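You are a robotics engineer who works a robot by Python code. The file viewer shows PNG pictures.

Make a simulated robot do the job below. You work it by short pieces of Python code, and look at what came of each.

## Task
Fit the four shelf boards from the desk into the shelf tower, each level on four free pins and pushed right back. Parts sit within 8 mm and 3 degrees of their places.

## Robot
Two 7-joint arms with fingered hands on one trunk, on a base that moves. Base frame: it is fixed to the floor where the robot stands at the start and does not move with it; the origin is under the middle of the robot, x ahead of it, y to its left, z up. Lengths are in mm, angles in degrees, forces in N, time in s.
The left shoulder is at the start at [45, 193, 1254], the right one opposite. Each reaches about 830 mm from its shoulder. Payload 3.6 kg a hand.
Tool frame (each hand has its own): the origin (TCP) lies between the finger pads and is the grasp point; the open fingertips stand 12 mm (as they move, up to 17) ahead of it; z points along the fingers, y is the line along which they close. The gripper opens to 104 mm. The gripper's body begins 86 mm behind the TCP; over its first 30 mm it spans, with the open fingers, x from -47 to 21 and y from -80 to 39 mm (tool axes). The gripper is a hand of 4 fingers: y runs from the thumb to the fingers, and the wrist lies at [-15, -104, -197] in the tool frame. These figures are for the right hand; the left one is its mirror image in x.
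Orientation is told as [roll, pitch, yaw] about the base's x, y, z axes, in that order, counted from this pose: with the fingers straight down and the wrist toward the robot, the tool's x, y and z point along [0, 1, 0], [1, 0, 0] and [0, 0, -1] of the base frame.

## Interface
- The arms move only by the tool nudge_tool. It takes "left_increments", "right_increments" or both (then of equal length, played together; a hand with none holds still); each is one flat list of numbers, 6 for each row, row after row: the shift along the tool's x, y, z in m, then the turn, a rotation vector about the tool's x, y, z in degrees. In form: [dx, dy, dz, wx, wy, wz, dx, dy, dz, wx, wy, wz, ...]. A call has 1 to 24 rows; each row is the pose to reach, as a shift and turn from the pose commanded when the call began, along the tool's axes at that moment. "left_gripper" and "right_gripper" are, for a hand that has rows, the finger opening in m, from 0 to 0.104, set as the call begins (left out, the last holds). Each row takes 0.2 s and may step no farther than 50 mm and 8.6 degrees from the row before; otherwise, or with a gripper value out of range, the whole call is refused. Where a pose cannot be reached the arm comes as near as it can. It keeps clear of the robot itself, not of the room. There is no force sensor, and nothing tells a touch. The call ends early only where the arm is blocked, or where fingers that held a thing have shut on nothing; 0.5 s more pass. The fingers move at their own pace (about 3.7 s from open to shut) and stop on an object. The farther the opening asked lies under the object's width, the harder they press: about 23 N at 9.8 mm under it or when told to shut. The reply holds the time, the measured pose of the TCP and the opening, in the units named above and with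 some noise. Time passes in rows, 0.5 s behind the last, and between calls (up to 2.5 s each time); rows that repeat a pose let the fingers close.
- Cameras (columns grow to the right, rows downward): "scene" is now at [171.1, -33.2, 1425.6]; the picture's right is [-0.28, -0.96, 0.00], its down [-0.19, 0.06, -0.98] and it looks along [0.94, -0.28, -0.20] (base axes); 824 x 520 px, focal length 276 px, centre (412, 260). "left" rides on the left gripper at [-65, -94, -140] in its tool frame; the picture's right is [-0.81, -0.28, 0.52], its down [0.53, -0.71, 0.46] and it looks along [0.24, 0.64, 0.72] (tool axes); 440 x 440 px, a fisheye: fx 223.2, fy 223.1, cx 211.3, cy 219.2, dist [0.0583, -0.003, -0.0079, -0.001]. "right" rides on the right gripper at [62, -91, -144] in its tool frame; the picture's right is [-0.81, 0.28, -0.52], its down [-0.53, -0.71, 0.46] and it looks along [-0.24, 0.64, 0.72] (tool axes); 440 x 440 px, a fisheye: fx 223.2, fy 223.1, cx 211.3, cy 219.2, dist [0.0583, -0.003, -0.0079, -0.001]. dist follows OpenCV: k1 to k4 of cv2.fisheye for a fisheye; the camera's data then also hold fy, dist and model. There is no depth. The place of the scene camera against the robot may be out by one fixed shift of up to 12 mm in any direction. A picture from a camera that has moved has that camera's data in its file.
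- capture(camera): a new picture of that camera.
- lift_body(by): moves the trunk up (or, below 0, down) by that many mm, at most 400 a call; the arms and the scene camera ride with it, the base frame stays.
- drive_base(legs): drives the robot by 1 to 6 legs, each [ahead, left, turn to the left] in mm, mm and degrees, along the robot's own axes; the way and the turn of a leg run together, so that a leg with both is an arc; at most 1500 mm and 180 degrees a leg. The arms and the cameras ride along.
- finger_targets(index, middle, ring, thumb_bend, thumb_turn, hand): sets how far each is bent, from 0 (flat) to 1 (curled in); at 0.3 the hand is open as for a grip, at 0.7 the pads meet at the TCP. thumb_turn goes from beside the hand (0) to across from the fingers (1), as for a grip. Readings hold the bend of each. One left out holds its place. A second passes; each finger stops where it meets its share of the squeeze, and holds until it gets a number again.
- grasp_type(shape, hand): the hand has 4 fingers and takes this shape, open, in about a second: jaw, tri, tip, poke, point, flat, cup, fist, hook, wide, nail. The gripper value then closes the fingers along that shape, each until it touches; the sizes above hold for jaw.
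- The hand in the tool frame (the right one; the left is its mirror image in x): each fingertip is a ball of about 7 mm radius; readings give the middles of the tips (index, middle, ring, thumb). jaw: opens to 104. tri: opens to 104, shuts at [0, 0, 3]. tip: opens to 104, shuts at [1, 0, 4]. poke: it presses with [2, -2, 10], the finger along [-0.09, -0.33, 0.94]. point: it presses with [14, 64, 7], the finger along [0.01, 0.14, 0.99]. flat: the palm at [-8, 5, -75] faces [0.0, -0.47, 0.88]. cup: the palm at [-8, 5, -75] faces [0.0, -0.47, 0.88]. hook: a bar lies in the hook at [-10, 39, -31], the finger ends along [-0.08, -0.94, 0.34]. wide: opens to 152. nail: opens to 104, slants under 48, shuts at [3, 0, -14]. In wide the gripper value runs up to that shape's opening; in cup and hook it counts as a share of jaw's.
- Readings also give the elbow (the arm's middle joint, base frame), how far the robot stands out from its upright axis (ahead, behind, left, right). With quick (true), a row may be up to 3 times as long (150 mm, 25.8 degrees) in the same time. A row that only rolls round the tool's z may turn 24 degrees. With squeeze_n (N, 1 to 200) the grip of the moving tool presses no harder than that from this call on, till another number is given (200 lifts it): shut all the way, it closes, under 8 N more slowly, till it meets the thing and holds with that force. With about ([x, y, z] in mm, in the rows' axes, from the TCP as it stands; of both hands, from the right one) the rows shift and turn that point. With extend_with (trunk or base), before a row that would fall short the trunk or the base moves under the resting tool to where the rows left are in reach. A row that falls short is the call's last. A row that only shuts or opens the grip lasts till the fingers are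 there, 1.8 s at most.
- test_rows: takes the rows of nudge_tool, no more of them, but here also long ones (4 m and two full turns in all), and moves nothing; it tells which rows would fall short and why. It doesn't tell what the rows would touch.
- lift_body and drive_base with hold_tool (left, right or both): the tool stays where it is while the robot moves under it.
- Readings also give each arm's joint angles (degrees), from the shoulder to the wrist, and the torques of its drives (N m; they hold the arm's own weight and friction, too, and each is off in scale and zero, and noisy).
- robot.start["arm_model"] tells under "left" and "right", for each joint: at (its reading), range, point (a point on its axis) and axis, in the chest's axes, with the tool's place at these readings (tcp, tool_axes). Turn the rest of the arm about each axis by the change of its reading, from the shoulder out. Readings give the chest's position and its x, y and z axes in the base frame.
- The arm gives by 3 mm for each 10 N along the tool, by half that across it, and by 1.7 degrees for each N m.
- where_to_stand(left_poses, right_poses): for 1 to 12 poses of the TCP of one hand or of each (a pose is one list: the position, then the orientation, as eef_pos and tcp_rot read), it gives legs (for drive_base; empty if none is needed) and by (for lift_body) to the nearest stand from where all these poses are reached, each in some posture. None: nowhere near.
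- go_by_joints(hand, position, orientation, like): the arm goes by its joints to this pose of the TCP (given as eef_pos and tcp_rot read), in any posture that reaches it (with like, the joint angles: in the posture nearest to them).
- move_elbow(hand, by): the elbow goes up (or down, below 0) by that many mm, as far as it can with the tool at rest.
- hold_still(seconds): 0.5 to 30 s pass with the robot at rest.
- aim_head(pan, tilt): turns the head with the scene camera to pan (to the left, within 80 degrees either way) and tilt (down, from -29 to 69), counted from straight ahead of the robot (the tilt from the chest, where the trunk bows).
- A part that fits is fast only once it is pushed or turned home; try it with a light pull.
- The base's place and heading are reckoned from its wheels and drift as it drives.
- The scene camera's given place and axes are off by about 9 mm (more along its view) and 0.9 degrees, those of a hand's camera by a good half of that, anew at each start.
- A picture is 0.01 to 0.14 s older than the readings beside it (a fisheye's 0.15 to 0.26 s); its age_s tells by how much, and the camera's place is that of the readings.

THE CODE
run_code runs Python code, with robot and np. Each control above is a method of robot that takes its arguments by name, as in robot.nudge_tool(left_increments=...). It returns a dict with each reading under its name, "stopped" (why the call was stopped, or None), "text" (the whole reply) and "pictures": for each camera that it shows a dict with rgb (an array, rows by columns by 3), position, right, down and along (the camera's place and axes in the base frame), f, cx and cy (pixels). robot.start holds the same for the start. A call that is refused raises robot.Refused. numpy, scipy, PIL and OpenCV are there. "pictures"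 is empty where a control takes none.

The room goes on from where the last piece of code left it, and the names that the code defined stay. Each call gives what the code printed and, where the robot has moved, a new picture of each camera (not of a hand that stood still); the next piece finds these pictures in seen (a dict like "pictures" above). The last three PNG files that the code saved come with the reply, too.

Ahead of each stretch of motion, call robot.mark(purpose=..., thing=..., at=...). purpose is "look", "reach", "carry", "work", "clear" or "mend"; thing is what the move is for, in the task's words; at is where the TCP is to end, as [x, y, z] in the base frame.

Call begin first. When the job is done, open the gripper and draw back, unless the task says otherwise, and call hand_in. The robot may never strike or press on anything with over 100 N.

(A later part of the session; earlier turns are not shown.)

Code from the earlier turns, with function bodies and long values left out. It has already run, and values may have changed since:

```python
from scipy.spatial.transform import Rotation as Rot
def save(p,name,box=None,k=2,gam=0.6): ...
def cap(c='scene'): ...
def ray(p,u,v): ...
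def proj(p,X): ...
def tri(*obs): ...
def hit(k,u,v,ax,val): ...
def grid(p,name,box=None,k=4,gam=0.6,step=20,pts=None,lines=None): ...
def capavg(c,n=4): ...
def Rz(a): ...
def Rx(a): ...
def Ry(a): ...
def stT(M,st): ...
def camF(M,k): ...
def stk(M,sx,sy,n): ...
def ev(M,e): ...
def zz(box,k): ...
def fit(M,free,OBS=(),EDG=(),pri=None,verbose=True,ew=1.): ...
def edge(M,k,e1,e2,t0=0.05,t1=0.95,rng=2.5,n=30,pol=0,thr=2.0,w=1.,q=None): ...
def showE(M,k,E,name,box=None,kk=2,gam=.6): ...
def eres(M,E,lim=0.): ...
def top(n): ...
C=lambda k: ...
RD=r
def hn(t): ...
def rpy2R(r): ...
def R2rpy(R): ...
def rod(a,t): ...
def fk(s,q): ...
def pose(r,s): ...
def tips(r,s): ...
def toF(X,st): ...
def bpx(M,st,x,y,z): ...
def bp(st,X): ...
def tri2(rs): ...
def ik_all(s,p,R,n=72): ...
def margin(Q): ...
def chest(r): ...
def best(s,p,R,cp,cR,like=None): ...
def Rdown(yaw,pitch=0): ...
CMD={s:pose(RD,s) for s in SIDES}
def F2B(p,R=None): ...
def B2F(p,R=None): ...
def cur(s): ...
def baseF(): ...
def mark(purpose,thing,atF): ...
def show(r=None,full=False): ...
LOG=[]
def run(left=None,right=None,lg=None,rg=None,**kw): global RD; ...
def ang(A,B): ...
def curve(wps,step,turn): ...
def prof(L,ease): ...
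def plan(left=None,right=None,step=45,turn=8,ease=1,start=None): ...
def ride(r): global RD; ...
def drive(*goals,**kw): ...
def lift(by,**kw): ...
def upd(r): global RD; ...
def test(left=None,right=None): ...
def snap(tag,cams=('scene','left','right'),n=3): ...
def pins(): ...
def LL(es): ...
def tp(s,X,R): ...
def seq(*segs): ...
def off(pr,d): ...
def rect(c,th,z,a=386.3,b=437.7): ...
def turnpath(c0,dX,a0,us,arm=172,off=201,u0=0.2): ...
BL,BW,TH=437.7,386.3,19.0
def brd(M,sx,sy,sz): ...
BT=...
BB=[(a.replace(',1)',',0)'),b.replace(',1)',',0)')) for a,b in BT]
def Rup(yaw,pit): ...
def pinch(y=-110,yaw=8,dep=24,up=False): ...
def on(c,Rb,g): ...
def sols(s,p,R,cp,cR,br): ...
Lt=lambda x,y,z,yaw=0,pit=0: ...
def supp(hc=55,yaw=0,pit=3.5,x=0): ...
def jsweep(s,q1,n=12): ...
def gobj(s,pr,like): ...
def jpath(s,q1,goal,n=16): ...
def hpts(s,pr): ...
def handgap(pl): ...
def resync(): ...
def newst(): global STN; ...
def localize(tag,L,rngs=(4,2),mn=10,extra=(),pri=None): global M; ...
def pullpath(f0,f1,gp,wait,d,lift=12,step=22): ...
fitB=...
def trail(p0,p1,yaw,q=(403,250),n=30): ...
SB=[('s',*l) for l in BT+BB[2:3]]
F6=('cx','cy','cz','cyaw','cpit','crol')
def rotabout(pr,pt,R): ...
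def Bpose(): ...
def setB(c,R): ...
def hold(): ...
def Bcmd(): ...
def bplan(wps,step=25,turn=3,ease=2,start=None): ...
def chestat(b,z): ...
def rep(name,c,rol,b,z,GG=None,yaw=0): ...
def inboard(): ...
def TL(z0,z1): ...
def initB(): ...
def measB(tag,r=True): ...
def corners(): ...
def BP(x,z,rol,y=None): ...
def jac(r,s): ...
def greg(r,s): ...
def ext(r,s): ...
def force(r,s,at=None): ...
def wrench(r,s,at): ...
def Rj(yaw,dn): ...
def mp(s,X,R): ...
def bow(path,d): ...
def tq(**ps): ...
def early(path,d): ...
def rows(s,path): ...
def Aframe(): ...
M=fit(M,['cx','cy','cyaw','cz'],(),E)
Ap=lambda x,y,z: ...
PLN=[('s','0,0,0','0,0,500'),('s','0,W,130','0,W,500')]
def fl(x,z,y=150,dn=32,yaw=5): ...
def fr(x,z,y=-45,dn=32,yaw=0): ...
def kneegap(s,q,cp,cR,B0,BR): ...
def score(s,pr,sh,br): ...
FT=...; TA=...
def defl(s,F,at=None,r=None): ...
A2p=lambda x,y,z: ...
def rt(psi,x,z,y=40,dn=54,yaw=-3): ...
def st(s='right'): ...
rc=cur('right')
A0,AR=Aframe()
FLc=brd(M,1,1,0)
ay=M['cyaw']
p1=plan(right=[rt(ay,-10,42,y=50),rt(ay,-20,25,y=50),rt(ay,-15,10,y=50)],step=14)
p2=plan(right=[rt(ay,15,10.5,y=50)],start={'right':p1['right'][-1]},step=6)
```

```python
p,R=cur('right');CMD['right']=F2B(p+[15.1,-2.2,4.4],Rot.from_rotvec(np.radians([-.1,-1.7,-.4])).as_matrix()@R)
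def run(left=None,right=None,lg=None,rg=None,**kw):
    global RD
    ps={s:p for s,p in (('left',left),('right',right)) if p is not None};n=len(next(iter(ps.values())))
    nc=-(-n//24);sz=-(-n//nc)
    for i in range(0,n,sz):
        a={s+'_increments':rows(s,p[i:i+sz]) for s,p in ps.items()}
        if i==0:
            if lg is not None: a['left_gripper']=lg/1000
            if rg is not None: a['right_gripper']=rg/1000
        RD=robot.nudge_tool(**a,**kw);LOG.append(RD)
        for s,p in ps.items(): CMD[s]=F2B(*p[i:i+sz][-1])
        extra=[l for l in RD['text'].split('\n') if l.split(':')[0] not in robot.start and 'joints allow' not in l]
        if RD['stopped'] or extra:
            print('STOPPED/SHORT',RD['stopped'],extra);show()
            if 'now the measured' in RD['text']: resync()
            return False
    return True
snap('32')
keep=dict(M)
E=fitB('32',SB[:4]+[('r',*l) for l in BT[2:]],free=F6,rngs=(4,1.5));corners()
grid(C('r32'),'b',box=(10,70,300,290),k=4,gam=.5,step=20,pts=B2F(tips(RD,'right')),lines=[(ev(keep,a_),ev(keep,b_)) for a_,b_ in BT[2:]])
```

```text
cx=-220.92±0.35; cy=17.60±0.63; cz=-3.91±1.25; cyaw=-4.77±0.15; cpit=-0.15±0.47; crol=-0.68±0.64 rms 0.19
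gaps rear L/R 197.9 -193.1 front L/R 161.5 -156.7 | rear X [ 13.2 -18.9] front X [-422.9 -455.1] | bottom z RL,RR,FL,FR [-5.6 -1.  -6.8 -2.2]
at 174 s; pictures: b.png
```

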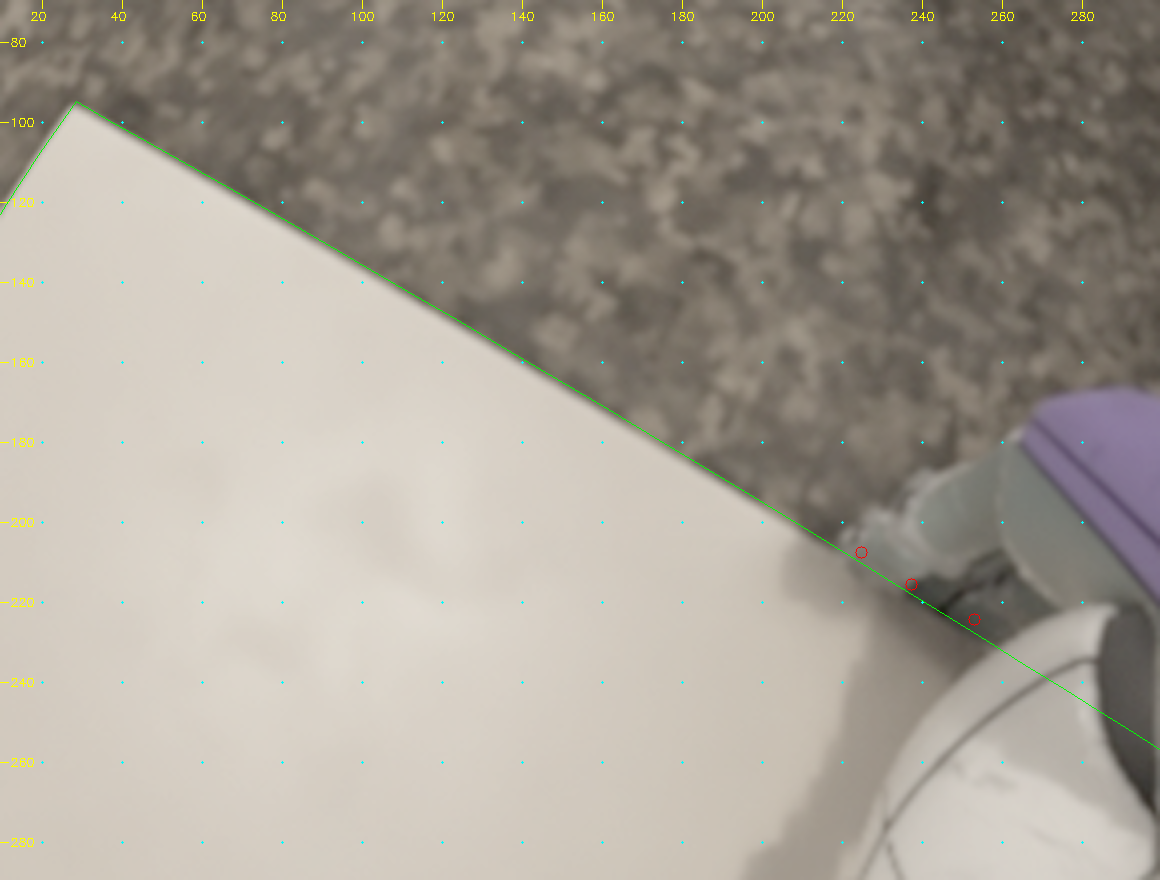

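```python
M.update({k:keep[k] for k in F6})
rc=cur('right')
for dz in (-5,-9,-13):
    run(right=[off(rc,[dz*.3,0,dz])]);st()
```

```text
t 175.1 err [-30.2   4.   -6.9] [0.1 3.8 0.6] tau [36.5  5.1  8.  -3.8 -7.1  5.9 -0.3] F [45.4 -1.2  9.7] tips [[-4.1, 32.7, 11.2], [-3.5, 50.3, 8.9], [-3.4, 67.2, 11.9], [97.5, 35.0, 79.0]] [0.26, 0.27, 0.28, 0.24, 0.97]
STOPPED/SHORT stopped in row 1 (right hand): the arm was blocked; the commanded pose is now the measured one ['stopped in row 1 (right hand): the arm was blocked; the commanded pose is now the measured one']
t 175.8 stopped stopped in row 1 (right hand): the arm was blocked; the commanded pose is now the measured one base [-834.1  125.3   -0. ] chest [-686.  128.  787.] bow 47.6 travel [1.0, 537.0] out [534.0, 289.0, 431.0, 260.0]
  left [-302.1  300.1  162.8] err [ 0.3 -0.1 -0.5] [-0.  0.  0.] w 156.8 bend [0.31, 0.3, 0.3, 0.0, 0.06] elbow [-594.  485.  518.] 
      q [62.8, 36.7, -73.9, 78.8, 163.9, 32.3, 74.3] tq [7.68, 5.82, 3.98, 4.0, -0.36, -0.09, -0.12]
  right [-403.6   70.8   43.8] err [-43.6   6.4  -5.6] [-0.   6.1  1.1] w 92.1 bend [0.37, 0.41, 0.41, 0.33, 0.97] elbow [-535.  -49.  494.] 
      q [73.6, 2.4, -87.6, 36.7, 46.5, -46.2, -121.7] tq [27.98, 0.37, 6.31, 1.33, -3.81, 3.45, -0.11]
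  ! right joints allow a turn about the tool's z of [60.0, -20.0]
  ! stopped in row 1 (right hand) the arm was blocked; the commanded pose is now the measured one
t 175.8 err [0. 0. 0.] [0. 0. 0.] tau [19.9  2.6  4.1 -1.4 -3.8  3.5 -0.1] F [25.3  0.2  3.6] tips [[-3.5, 33.6, 14.3], [-3.0, 50.4, 16.7], [-2.9, 65.7, 18.0], [81.2, 36.8, 72.0]] [0.37, 0.41, 0.41, 0.33, 0.97]
STOPPED/SHORT stopped in row 1 (right hand): the arm was blocked; the commanded pose is now the measured one ['stopped in row 1 (right hand): the arm was blocked; the commanded pose is now the measured one']
t 176.8 stopped stopped in row 1 (right hand): the arm was blocked; the commanded pose is now the measured one base [-834.1  125.4   -0. ] chest [-687.  128.  787.] bow 47.5 travel [1.0, 537.0] out [534.0, 289.0, 431.0, 260.0]
  left [-302.2  300.   162.9] err [-0.1 -0.1  0.1] [0. 0. 0.] w 156.8 bend [0.31, 0.3, 0.3, 0.0, 0.06] elbow [-594.  485.  518.] 
      q [62.8, 36.7, -73.9, 78.8, 163.9, 32.3, 74.3] tq [7.76, 6.11, 3.68, 4.05, -0.35, -0.06, -0.13]
  right [-398.    70.5   45.6] err [-36.8   6.1   0.2] [0.1 5.8 1.3] w 94.1 bend [0.32, 0.35, 0.36, 0.35, 0.97] elbow [-532.  -44.  492.] 
      q [73.9, 2.1, -86.6, 35.8, 46.5, -46.2, -123.0] tq [21.05, -0.28, 4.67, 1.64, -2.49, 2.6, 0.0]
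  ! right joints allow a turn about the tool's z of [60.0, -20.0]
  ! stopped in row 1 (right hand) the arm was blocked; the commanded pose is now the measured one
t 176.8 err [0. 0. 0.] [0. 0. 0.] tau [12.8  2.   2.5 -1.1 -2.5  2.6  0. ] F [16.8  0.8 -1.2] tips [[-5.3, 33.9, 13.7], [-4.6, 50.3, 14.3], [-4.1, 67.2, 16.9], [87.2, 37.2, 74.1]] [0.32, 0.35, 0.36, 0.35, 0.97]
at 177 s; pictures: scene, right
```

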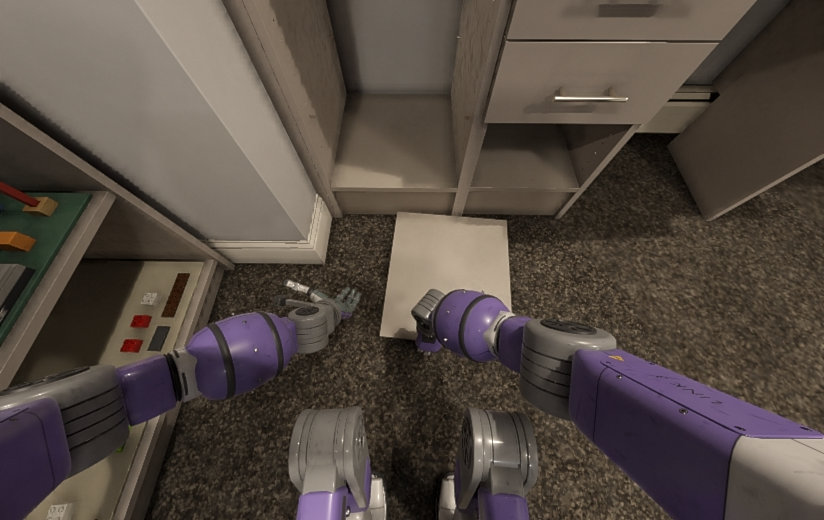

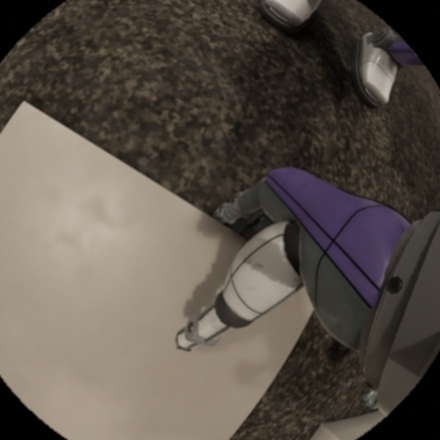

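```python
resync()
def lt(x,y,z,yaw=-70,dn=8): return mp('left',Ap(x,y,z),Rj(yaw,dn))
for yaw,dn,z in [(-70,8,62),(-80,8,62),(-60,8,62),(-70,12,55)]:
    a1=plan(left=[lt(35,235,z,yaw,dn)],step=25,turn=6);a2=plan(left=[lt(55,163,z,yaw,dn),lt(55,163,95,yaw,2)],start={'left':a1['left'][-1]},step=15)
    print(yaw,dn,len(a1['left']),tq(left=a1['left']+a2['left']),max(hpts('left',w)[:,0].max() for w in a1['left']+a2['left']))
p1=plan(right=[rt(ay,-16,11,y=50)],step=8,ease=0)
run(**p1);st()
```

```text
-70 8 11 ok -287.34418970649693
-80 8 12 ok -268.95575709939635
-60 8 9 ok -308.2816221415694
-70 12 10 ok -285.7950689666566
t 177.8 err [4.1 0.8 0.2] [ 0.2 -1.  -0.3] tau [ 8.3  1.6  1.9 -0.8 -1.5  0.7  0.1] F [ 9.  -0.9  4.4] tips [[-6.0, 34.7, 12.0], [-3.4, 51.1, 12.8], [-5.4, 68.1, 16.9], [79.4, 35.3, 80.9]] [0.33, 0.36, 0.36, 0.35, 0.98]
at 178 s; pictures: scene, right
```

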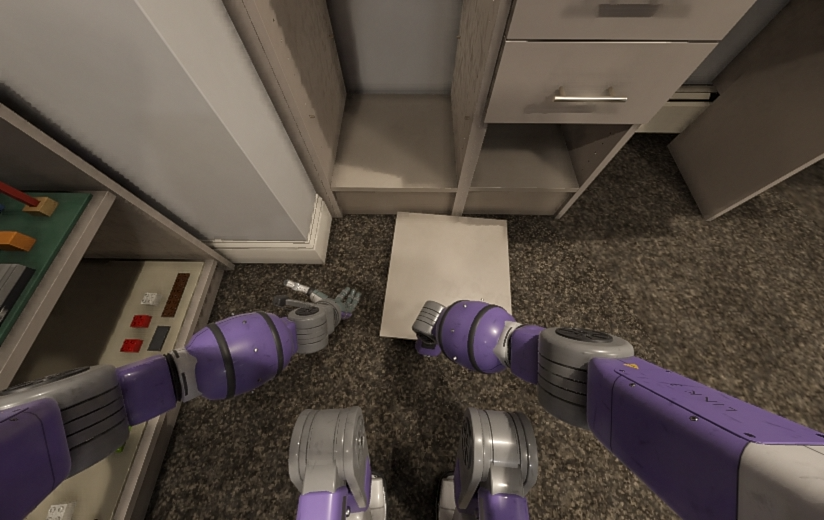

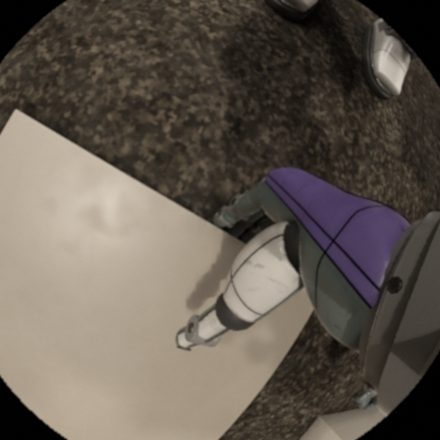

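```python
pl=plan(left=[lt(40,232,62,-78,8)],right=[rt(ay,-28,12,y=50)],step=25,turn=6)
pl['right']=[pl['right'][-1]]*len(pl['right'])
if test(**pl) and run(**pl): st();st('left');print(RD['left_joint angles'])
```

```text
t 180.6 err [ 8.9 -1.5  1.8] [ 0.1 -1.9 -0.5] tau [ 0.2  0.1 -0.2 -0.1  0.2  0.  -0. ] F [-0.6  0.3 -0.2] tips [[-10.9, 32.4, 14.2], [-13.4, 50.1, 14.2], [-15.6, 67.1, 17.2], [71.8, 33.1, 84.2]] [0.34, 0.33, 0.33, 0.35, 0.98]
t 180.6 err [-1.2 -0.4 -0.1] [-0.1  0.1  0.1] tau [-0.4  0.9 -0.7 -0.1  0.1  0.   0. ] F [-0.2  0.7  0.7] tips [[54.7, 236.2, 63.8], [39.3, 230.4, 61.4], [22.2, 229.1, 62.0], [129.3, 339.7, 177.9]] [0.31, 0.3, 0.3, 0.0, 0.06]
[65.8, 25.3, -62.1, 33.3, 132.3, -43.7, 48.6]
at 181 s; pictures: scene, right, left
```

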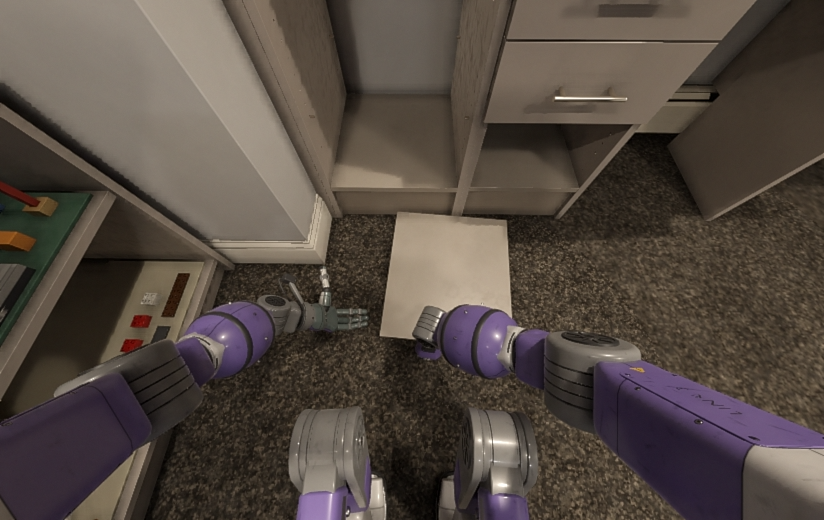

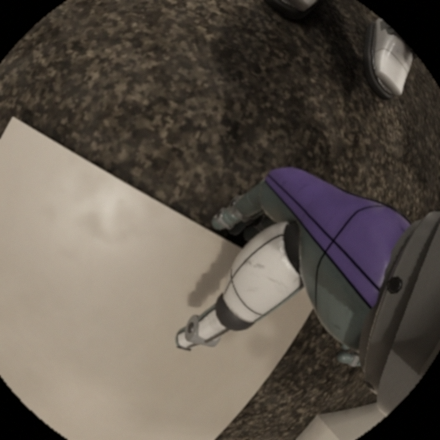

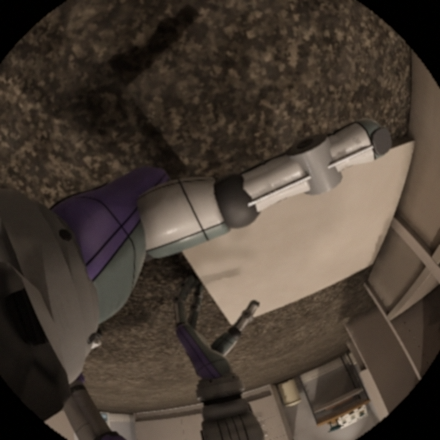

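```python
resync()
def arc(th,ov=18):
    t=np.radians(th);return rt(ay,BL-(BL*np.cos(t)+9*np.sin(t))+ov,BL*np.sin(t)+9*np.cos(t)+5,y=50,dn=54+th/2)
p1=seq(dict(right=[rt(ay,-12,9.5,y=50)],step=8,ease=0),dict(right=[rt(ay,17,10.5,y=50)],step=7,ease=0))
p2=[arc(t) for t in (0,.5,1.2,2,2.8,3.3)];p3=[arc(t) for t in 3.3+10.7*prof(8,1)]
if test(right=p1['right']+p2+p3) and run(**p1):
    st()
    if run(right=p2): st()
```

```text
t 182.5 err [-15.1   3.7  -2.4] [-0.1  2.7  0.3] tau [18.7  2.6  3.1 -2.4 -3.7  3.6 -0.2] F [24.4 -0.4 -0.4] tips [[-2.8, 34.8, 9.5], [-4.1, 51.9, 8.2], [-4.2, 68.3, 11.6], [95.1, 37.3, 74.8]] [0.27, 0.28, 0.29, 0.35, 0.97]
t 184.7 err [ 0.6  1.3 -1.6] [-0.3 -0.  -0.2] tau [-0.1  0.1 -0.5 -0.3  0.  -0.1  0.1] F [-0.4 -0.2 -0.6] tips [[24.2, 34.1, 39.2], [22.4, 50.9, 38.8], [21.5, 68.3, 41.5], [113.1, 35.3, 103.8]] [0.34, 0.33, 0.33, 0.35, 0.98]
at 185 s; pictures: scene, right
```

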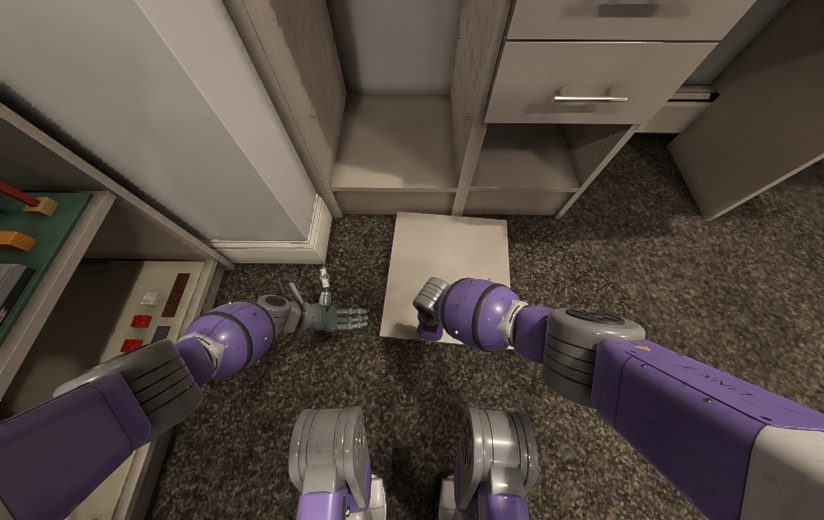

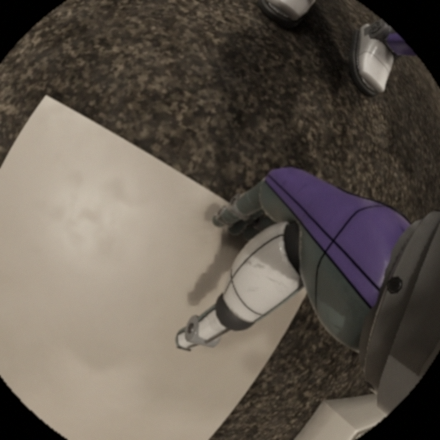

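```python
snap('33');E=fitB('33',SB[:4]+[('r',*l) for l in BT[2:]],rngs=(3,1.5));A0,AR=Aframe();FLc=brd(M,1,1,0);ay=M['cyaw']
resync()
for yaw,dn,x in [(-85,22,32),(-85,25,32),(-85,28,32),(-78,22,32),(-78,25,32)]:
    a1=plan(left=[lt(x,212,10,yaw,dn)],step=25,turn=6);a2=plan(left=[lt(x,170,12,yaw,dn),lt(x+8,162,75,yaw,5)],start={'left':a1['left'][-1]},step=15)
    print(yaw,dn,len(a1['left']),tq(left=a1['left']+a2['left']))
```

```text
cx=-222.75±0.27; cy=17.80±0.56; cyaw=-4.82±0.14 rms 0.17
-85 22 4 ok
-85 25 5 ok
-85 28 5 ok
-78 22 4 ok
-78 25 4 ok
at 185 s; pictures: scene
```

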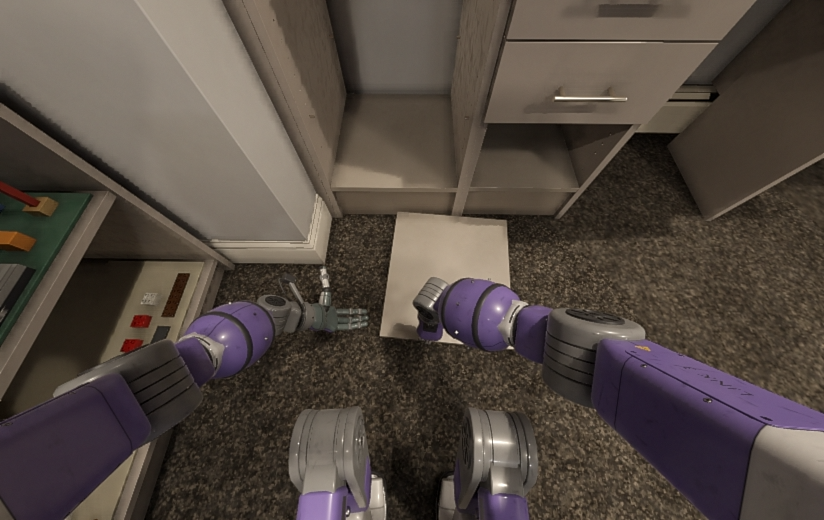

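```python
p0=plan(left=[lt(34,208,10,-85,22)],right=[rt(ay,-12,40,y=50),rt(ay,-22,24,y=50),rt(ay,-16,9.5,y=50)],step=12,turn=5)
p1=[rt(ay,x,z,y=50) for x,z in [(-4,9.5),(8,10),(20,11),(31,12)]]+[arc(t,32) for t in (.3,1.1,2.2,3.3,4.2)]
p2=plan(left=[lt(34,166,12,-85,21)],start={'left':p0['left'][-1]},step=16,ease=0)
if test(**p0) and test(right=p0['right']+p1) and run(**p0):
    st();st('left')
    if run(right=p1):
        st()
        if FT('right')[0]>22 and TA('right')[1][2]>28:
            run(**p2);st();st('left')
```

```text
t 186.6 err [-0.5  0.2 -0.1] [0.4 0.1 0.1] tau [ 0.7 -0.6 -0.  -0.2  0.2 -0.  -0. ] F [-0.7  0.2  1.7] tips [[-11.1, 33.1, 11.3], [-13.0, 49.9, 11.1], [-14.1, 67.3, 14.0], [76.1, 33.9, 78.2]] [0.34, 0.33, 0.33, 0.35, 0.98]
t 186.6 err [-0.6 -0.2 -0.6] [ 0.  -0.4 -0.2] tau [ 0.1  0.5 -0.4 -0.3  0.1  0.1  0. ] F [0.3 0.5 1.1] tips [[50.3, 210.3, 11.3], [34.2, 207.0, 8.6], [17.2, 207.6, 9.9], [141.2, 273.7, 141.8]] [0.31, 0.3, 0.3, 0.0, 0.06]
t 188.8 err [-30.6   3.   -5.1] [-0.2  4.3  1. ] tau [35.6  5.8 10.9 -4.  -8.1  5.6 -0.3] F [45.9 -1.1  8.8] tips [[-1.5, 31.6, 44.4], [-2.3, 49.6, 42.9], [-2.1, 66.7, 47.2], [98.8, 35.7, 102.6]] [0.29, 0.3, 0.31, 0.35, 0.97]
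STOPPED/SHORT stopped in row 2 (right hand): the arm was blocked; the commanded pose is now the measured one ['stopped in row 2 (right hand): the arm was blocked; the commanded pose is now the measured one']
t 189.5 stopped stopped in row 2 (right hand): the arm was blocked; the commanded pose is now the measured one base [-833.6  125.3   -0. ] chest [-686.  126.  789.] bow 47.6 travel [0.0, 536.0] out [569.0, 289.0, 327.0, 274.0]
  left [-375.1  221.8   65.5] err [ 5.3 40.4 -2.7] [ 1.2 -0.2 -0.4] w 156.8 bend [0.31, 0.3, 0.3, 0.0, 0.06] elbow [-536.  353.  495.] 
      q [71.7, 10.8, -70.0, 15.1, 121.1, -36.8, 52.6] tq [9.63, 2.81, 1.53, 0.98, 0.19, -0.23, -0.09]
  right [-388.2   68.7   77.3] err [-29.3   2.8  -4. ] [-0.1  5.   1.2] w 80.8 bend [0.44, 0.58, 0.5, 0.35, 0.97] elbow [-516.  -80.  501.] 
      q [76.7, 7.7, -86.1, 48.2, 48.4, -54.7, -121.0] tq [8.21, -1.5, 2.32, 3.13, 0.24, -0.11, -0.02]
  ! left joints allow a turn about the tool's z of [20.0, 0.0]
  ! stopped in row 2 (right hand) the arm was blocked; the commanded pose is now the measured one
t 189.5 err [0. 0. 0.] [0. 0. 0.] tau [-0.7  0.1 -0.5 -0.1  0.2 -0.1  0. ] F [-1.1  0.3 -1.4] tips [[23.9, 31.8, 53.0], [29.6, 46.8, 64.8], [22.2, 65.2, 59.1], [100.4, 35.8, 103.0]] [0.44, 0.58, 0.5, 0.35, 0.97]
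t 189.5 err [0. 0. 0.] [0. 0. 0.] tau [-0.4  0.1 -0.4 -0.5  0.1 -0.   0. ] F [-0.1  0.2  0.9] tips [[52.5, 210.4, 11.7], [36.5, 207.1, 9.0], [19.4, 207.8, 10.3], [143.9, 273.1, 142.2]] [0.31, 0.3, 0.3, 0.0, 0.06]
at 190 s; pictures: scene, right, left
```

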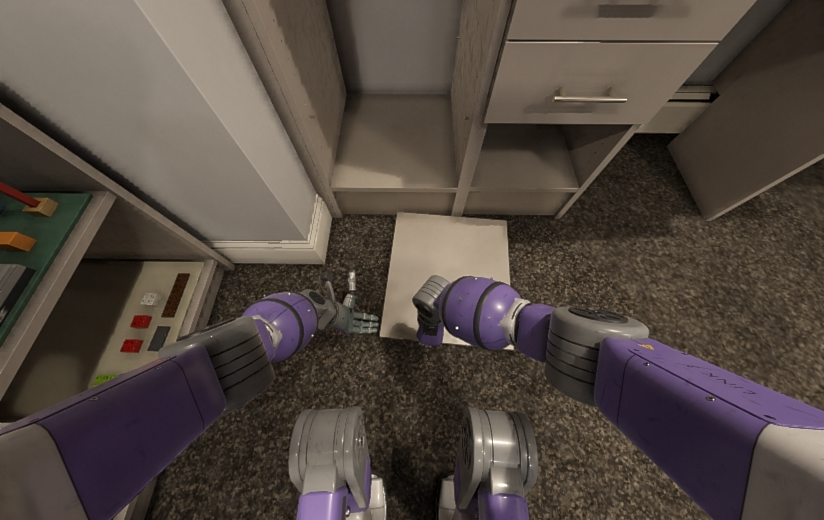

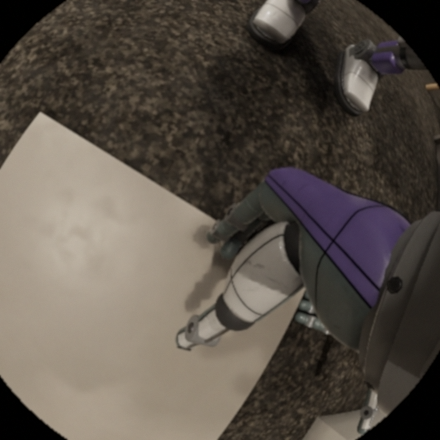

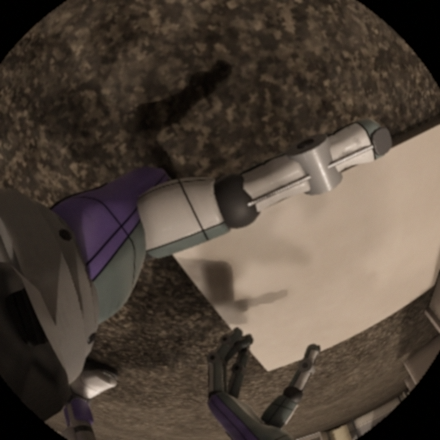

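```python
p0=plan(right=[rt(ay,-22,42,y=50),rt(ay,-32,24,y=50),rt(ay,-24,10,y=50)],step=8,turn=5)
if run(**p0):
    st();resync();newst();snap('34')
    E=localize('34',PLN+[('s',*l) for l in BT]+[('r',*l) for l in BT[2:]])
    E=fitB('34',SB[:4]+[('r',*l) for l in BT[2:]],rngs=(3,1.5));A0,AR=Aframe();FLc=brd(M,1,1,0);ay=M['cyaw'];st();st('left')
```

```text
t 192.6 err [-0.6  1.4 -1.3] [ 0.2 -0.3 -0.3] tau [ 0.4  0.  -0.   0.   0.1 -0.   0.1] F [-0.3  0.1  0.7] tips [[-20.9, 34.0, 9.6], [-21.1, 51.8, 10.2], [-22.4, 67.6, 13.6], [67.5, 35.3, 77.7]] [0.34, 0.33, 0.33, 0.35, 0.98]
yaw7=-7.96±0.10; ox7=433.81±0.25; oy7=-87.35±0.45 rms 0.46
s34 0,0,0 | 0,0,500 29 0.59 0.23
s34 brd(M,1,1,1) | brd(M,1,-1,1) 30 0.7 0.12
cx=-222.60±0.24; cy=18.06±0.56; cyaw=-4.91±0.13 rms 0.4
s34 brd(M,1,1,1) | brd(M,1,-1,1) 30 0.73 0.11
t 192.6 err [0. 0. 0.] [0. 0. 0.] tau [ 0.4  0.  -0.   0.   0.1 -0.   0.1] F [-0.3  0.1  0.7] tips [[-22.3, 34.8, 9.6], [-22.5, 52.6, 10.2], [-23.7, 68.4, 13.6], [66.1, 35.9, 77.7]] [0.34, 0.33, 0.33, 0.35, 0.98]
t 192.6 err [0. 0. 0.] [0. 0. 0.] tau [-0.5  0.8 -0.2 -0.3  0.1 -0.  -0. ] F [-0.1  0.7  2. ] tips [[50.2, 210.5, 10.5], [34.1, 207.2, 7.7], [17.1, 207.8, 9.0], [141.2, 273.6, 141.0]] [0.31, 0.3, 0.3, 0.0, 0.06]
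at 193 s; pictures: scene, right
```

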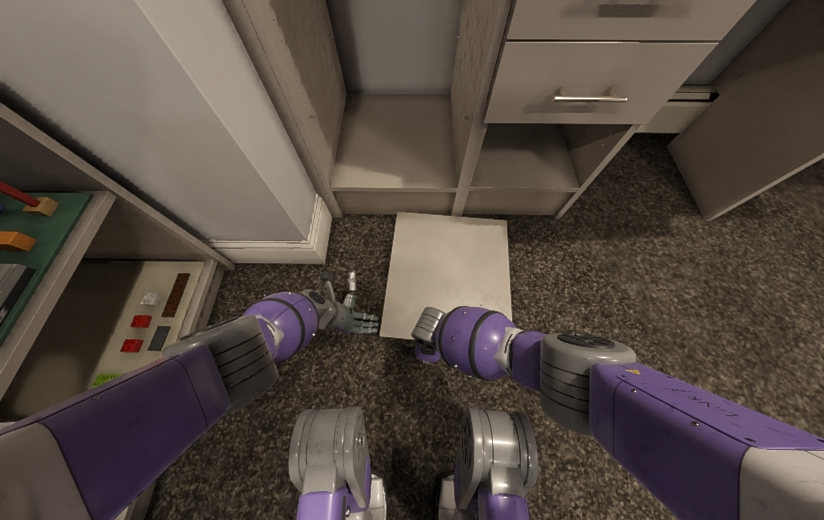

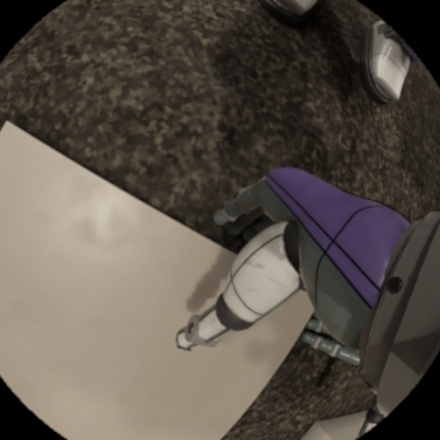

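```python
Rr_=[rt(ay,x,z,y=50) for x,z in [(-14,9.5),(-4,9.5),(8,10),(20,11),(31,12)]]+[arc(t,o) for t,o in [(.3,31.5),(1.2,31),(2.5,30.5),(3.8,29.5),(5,28.5),(5.8,28),(5.6,27),(5.0,22),(4.4,8),(4.2,-10),(4.2,-26),(4.2,-36)]]
L0=lt(33,207,9,-85,22)
Ll_=[L0]*7+[lt(32,y,z,-85,dn) for y,z,dn in [(202,9,22),(189,10,22),(175,11,21.5),(165,15,21),(164,22,19),(164,25,18)]]
Ll_+=[Ll_[-1]]*(len(Rr_)-len(Ll_))
if test(left=Ll_,right=Rr_):
    run(left=Ll_,right=Rr_);st();st('left')
```

```text
STOPPED/SHORT stopped in row 11 (right hand): the arm was blocked; the commanded pose is now the measured one ['stopped in row 11 (right hand): the arm was blocked; the commanded pose is now the measured one']
t 195.2 stopped stopped in row 11 (right hand): the arm was blocked; the commanded pose is now the measured one base [-834.4  128.4   -0.2] chest [-686.  130.  788.] bow 47.6 travel [0.0, 536.0] out [564.0, 289.0, 327.0, 278.0]
  left [-382.1  201.5   65.9] err [  0.3  18.4 -16.1] [4.1 0.7 0.3] w 158.4 bend [0.28, 0.29, 0.28, 0.0, 0.06] elbow [-544.  368.  492.] 
      q [70.7, 13.0, -74.6, 23.9, 118.5, -32.2, 61.8] tq [12.59, -0.13, 2.52, 4.26, 1.01, -0.45, -0.18]
  right [-389.1   68.8   78.8] err [37.3 -3.4 -2.5] [-0.2  4.6  1.3] w 55.1 bend [0.48, 0.57, 0.48, 0.35, 0.98] elbow [-516.  -80.  503.] 
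      q [76.9, 8.6, -86.9, 49.8, 47.9, -54.7, -119.7] tq [8.5, -1.29, 2.74, 3.16, 0.18, -0.08, 0.01]
  ! left joints allow a turn about the tool's z of [20.0, 0.0]
  ! right joints allow a turn about the tool's z of [130.0, -50.0]
  ! stopped in row 11 (right hand) the arm was blocked; the commanded pose is now the measured one
t 195.2 err [0. 0. 0.] [0. 0. 0.] tau [-0.4  0.1 -0.2 -0.   0.2 -0.   0. ] F [-0.7  0.2 -0.7] tips [[25.8, 31.7, 58.3], [28.0, 47.7, 64.3], [20.4, 63.4, 59.7], [99.1, 35.4, 104.9]] [0.48, 0.57, 0.48, 0.35, 0.98]
t 195.2 err [0. 0. 0.] [0. 0. 0.] tau [ 2.9 -2.7  0.2  2.4  0.9 -0.3 -0.1] F [ 2.4 -3.   6.5] tips [[45.1, 190.2, 8.4], [30.1, 186.4, 7.0], [11.7, 188.3, 8.5], [137.9, 253.2, 141.3]] [0.28, 0.29, 0.28, 0.0, 0.06]
at 195 s; pictures: scene, right, left
```

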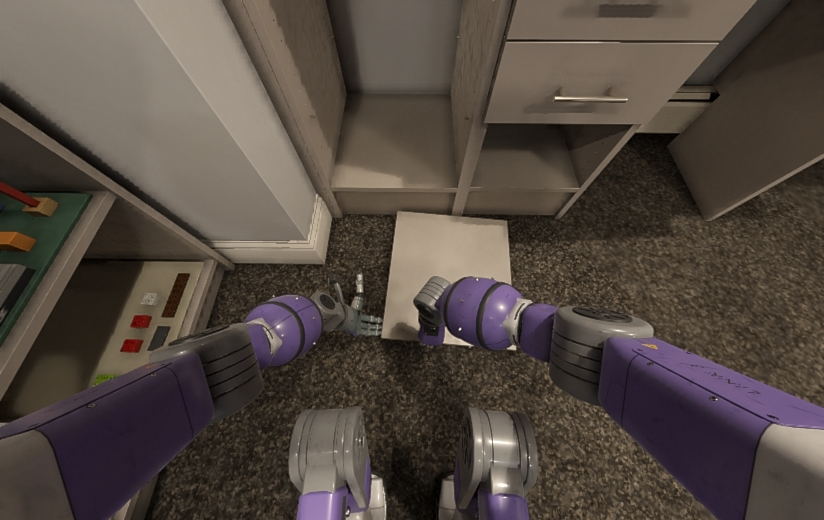

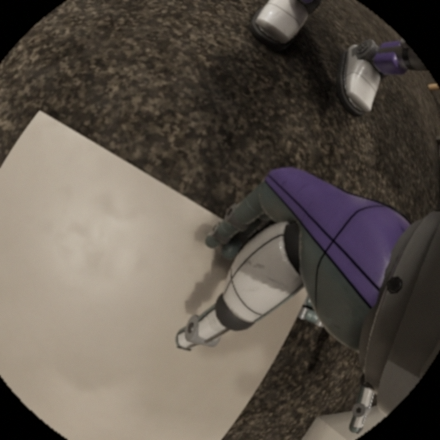

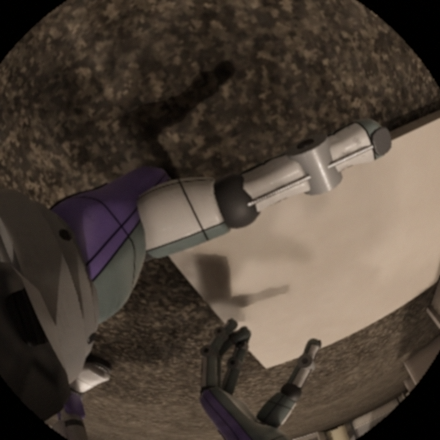

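```python
snap('35');keep=dict(M)
E=fitB('35',SB[:4]+[('r',*l) for l in BT[1:]]+[('l',*l) for l in BT[2:]],free=F6,rngs=(6,3,1.5));corners()
c,R=Bpose();print(((B2F(tips(RD,'left'))-c)@R).round(1))
grid(C('s35'),'a',box=(330,270,460,360),k=10,gam=.6,step=20,pts=B2F(tips(RD,'left')))
grid(C('r35'),'b',box=(250,260,370,400),k=7,gam=.5,step=20,pts=B2F(tips(RD,'left')),lines=LL(BT[1:2]))
```

```text
cx=-226.76±0.30; cy=11.84±0.62; cz=5.84±0.45; cyaw=-4.25±0.12; cpit=0.07±0.23; crol=1.87±0.19 rms 0.55
s35 brd(M,1,1,1) | brd(M,1,-1,1) 10 0.82 0.31
s35 brd(M,-1,1,1) | brd(M,-1,-1,1) 10 0.93 0.21
gaps rear L/R 201.8 -197.5 front L/R 169.4 -165.1 | rear X [  5.8 -22.8] front X [-430.7 -459.3] | bottom z RL,RR,FL,FR [11.9 -0.7 12.4 -0.2]
[[-167.9  198.7   -4.1]
 [-182.9  195.    -5.5]
 [-201.3  197.1   -4. ]
 [ -74.5  265.   126.8]]
at 196 s; pictures: a.png, b.png
```

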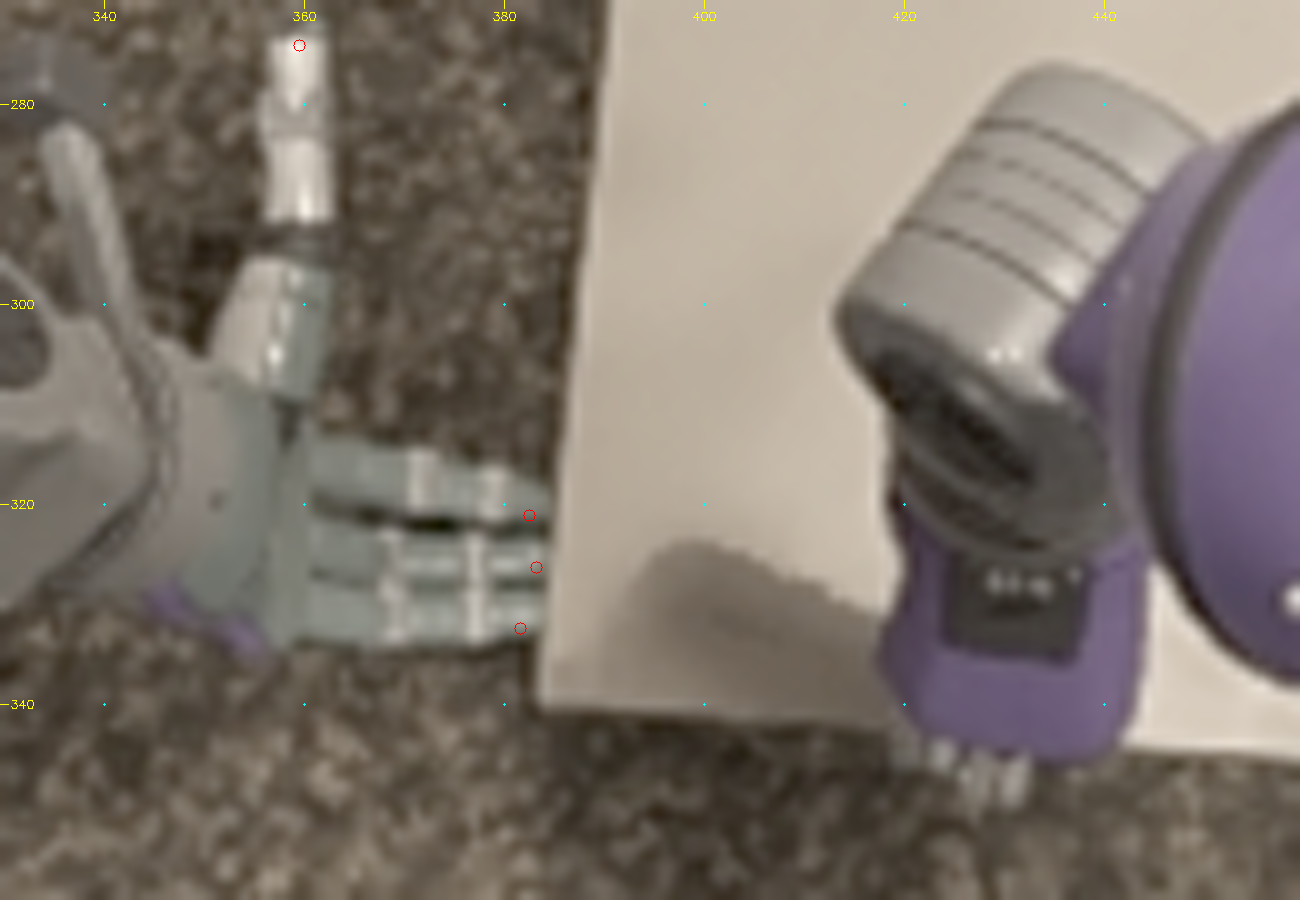

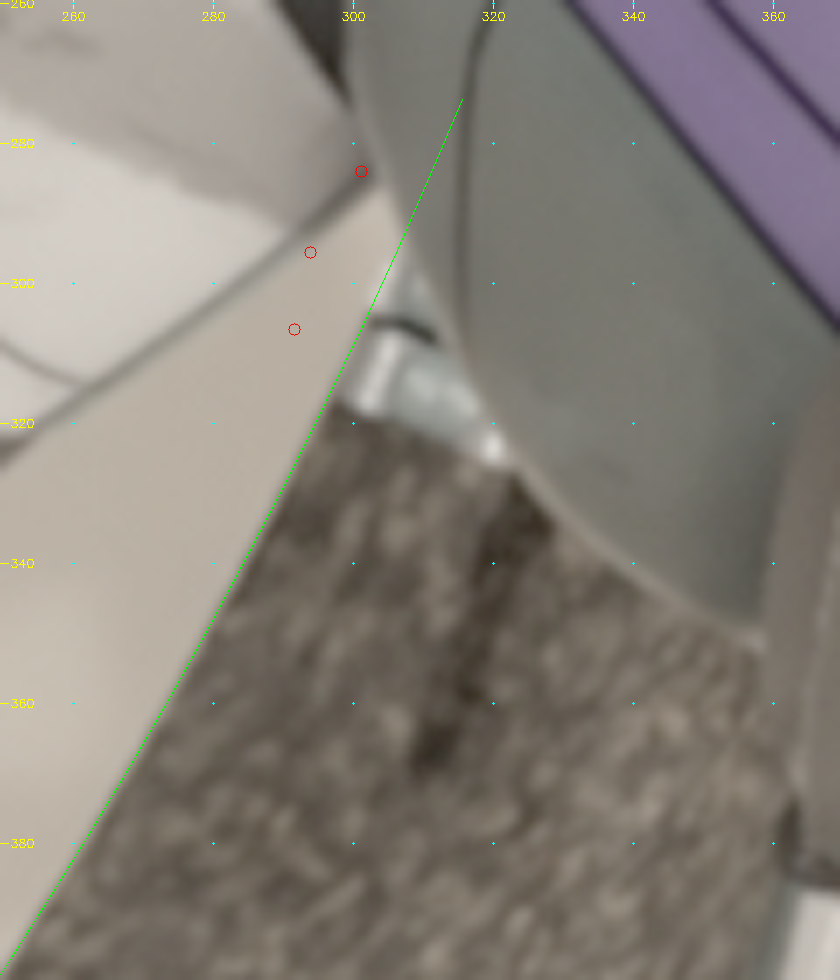

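```python
import inspect
snap('36')
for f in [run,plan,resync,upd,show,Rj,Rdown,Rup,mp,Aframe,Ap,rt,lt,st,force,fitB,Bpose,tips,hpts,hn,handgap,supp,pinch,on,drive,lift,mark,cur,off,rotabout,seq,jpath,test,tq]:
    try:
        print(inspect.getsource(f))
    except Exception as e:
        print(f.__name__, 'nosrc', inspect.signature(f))
show(True)
```

```text
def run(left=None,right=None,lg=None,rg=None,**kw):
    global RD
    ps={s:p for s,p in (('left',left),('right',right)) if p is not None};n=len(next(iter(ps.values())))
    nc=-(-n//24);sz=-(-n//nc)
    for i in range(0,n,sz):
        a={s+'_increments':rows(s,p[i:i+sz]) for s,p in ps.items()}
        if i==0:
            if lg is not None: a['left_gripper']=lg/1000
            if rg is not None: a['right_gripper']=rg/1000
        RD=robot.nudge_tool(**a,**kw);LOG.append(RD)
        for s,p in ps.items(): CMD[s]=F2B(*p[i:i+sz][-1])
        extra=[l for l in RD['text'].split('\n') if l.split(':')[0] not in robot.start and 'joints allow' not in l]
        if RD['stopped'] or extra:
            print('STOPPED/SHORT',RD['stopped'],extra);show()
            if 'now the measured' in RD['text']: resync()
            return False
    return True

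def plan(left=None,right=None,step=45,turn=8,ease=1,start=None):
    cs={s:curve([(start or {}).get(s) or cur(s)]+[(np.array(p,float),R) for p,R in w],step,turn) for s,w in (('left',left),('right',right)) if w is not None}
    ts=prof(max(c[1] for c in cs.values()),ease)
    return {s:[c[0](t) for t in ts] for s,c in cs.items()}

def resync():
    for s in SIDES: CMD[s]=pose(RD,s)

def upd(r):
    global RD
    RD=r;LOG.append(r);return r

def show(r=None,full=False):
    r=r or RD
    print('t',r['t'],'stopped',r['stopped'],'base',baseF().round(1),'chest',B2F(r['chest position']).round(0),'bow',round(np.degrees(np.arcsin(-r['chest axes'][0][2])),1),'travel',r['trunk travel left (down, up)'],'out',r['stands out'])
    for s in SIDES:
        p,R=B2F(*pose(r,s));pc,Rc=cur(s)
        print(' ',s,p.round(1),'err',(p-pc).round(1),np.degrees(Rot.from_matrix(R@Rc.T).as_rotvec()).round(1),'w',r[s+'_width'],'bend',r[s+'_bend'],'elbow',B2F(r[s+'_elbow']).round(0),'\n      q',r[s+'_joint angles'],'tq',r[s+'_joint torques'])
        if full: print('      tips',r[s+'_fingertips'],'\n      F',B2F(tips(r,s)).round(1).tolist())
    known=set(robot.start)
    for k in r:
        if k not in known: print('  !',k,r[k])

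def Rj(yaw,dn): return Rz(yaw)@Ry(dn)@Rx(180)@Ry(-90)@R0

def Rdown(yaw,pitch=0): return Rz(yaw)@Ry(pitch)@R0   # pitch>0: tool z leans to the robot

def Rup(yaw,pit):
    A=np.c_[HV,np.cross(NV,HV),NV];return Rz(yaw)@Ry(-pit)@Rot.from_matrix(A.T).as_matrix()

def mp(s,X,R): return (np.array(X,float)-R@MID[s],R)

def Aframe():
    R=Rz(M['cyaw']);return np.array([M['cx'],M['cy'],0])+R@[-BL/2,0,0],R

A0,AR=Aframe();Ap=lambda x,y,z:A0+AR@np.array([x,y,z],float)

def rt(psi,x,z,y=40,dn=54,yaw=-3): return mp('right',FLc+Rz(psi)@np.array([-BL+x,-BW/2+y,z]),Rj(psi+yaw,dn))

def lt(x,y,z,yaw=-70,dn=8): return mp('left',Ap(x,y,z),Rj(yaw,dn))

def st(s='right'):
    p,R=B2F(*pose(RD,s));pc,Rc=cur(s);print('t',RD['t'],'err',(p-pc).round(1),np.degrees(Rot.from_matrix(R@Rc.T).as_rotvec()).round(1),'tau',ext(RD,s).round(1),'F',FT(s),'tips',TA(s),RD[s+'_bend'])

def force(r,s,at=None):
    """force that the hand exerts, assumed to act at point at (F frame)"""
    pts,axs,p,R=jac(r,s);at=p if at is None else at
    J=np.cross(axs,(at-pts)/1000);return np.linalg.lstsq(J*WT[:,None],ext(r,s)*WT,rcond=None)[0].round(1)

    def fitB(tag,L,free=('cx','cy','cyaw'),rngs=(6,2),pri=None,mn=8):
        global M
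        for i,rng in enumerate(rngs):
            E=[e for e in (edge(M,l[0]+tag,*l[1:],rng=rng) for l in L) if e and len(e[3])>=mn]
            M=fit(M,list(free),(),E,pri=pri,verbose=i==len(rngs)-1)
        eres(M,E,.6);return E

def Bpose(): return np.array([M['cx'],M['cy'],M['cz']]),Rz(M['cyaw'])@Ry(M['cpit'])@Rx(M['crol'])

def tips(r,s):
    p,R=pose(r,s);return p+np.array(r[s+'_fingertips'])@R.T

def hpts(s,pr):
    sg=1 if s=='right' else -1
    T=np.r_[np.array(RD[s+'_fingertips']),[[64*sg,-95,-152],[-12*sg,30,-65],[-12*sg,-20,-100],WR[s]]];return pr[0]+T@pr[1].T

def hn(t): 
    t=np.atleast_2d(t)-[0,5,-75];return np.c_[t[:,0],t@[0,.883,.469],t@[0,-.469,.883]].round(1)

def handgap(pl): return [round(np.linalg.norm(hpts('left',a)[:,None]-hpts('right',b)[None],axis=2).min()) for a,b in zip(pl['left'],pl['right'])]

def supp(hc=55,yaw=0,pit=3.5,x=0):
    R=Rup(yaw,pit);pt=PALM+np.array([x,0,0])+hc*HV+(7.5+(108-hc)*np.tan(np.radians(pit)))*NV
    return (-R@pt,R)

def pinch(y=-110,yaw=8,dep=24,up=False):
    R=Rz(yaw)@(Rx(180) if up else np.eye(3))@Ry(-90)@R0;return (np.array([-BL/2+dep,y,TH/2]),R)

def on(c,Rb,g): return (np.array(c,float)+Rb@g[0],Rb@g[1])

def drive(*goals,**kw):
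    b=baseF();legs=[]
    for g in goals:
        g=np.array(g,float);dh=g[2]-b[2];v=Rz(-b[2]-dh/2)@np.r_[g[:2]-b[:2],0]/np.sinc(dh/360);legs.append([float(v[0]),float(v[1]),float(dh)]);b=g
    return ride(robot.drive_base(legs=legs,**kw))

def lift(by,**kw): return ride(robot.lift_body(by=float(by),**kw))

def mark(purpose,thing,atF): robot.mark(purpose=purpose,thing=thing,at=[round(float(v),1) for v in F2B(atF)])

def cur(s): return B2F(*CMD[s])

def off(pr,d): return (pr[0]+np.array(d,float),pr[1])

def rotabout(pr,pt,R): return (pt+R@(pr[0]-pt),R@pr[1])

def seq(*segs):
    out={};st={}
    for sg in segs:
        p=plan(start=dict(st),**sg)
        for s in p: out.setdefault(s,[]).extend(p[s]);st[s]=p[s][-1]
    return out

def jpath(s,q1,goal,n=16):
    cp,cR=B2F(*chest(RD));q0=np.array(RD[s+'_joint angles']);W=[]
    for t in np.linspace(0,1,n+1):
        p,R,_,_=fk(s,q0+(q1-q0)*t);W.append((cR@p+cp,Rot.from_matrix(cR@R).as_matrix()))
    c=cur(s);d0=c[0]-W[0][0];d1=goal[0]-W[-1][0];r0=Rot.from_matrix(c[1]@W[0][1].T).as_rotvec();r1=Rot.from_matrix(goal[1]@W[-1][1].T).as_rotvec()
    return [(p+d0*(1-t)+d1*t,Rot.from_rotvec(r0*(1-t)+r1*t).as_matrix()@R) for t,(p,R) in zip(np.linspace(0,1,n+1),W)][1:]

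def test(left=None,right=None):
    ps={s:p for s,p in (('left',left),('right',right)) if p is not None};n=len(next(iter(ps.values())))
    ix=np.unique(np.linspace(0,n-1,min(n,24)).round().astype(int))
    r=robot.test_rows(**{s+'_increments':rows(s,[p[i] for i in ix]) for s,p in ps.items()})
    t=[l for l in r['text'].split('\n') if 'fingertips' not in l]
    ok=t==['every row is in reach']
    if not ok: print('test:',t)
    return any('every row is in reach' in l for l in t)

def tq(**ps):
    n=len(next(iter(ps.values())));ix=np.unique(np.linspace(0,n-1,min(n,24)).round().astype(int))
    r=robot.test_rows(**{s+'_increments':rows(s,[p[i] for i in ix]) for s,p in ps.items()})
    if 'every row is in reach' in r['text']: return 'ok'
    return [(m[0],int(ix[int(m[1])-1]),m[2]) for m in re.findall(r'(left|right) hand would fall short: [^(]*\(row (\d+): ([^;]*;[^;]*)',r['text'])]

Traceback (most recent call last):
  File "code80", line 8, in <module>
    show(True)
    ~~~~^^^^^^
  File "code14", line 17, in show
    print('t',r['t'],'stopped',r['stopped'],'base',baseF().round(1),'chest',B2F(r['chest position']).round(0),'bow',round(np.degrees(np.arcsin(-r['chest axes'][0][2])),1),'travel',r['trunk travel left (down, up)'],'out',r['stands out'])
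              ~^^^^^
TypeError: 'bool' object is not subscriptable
at 196 s; pictures: none, as the robot has not moved
```

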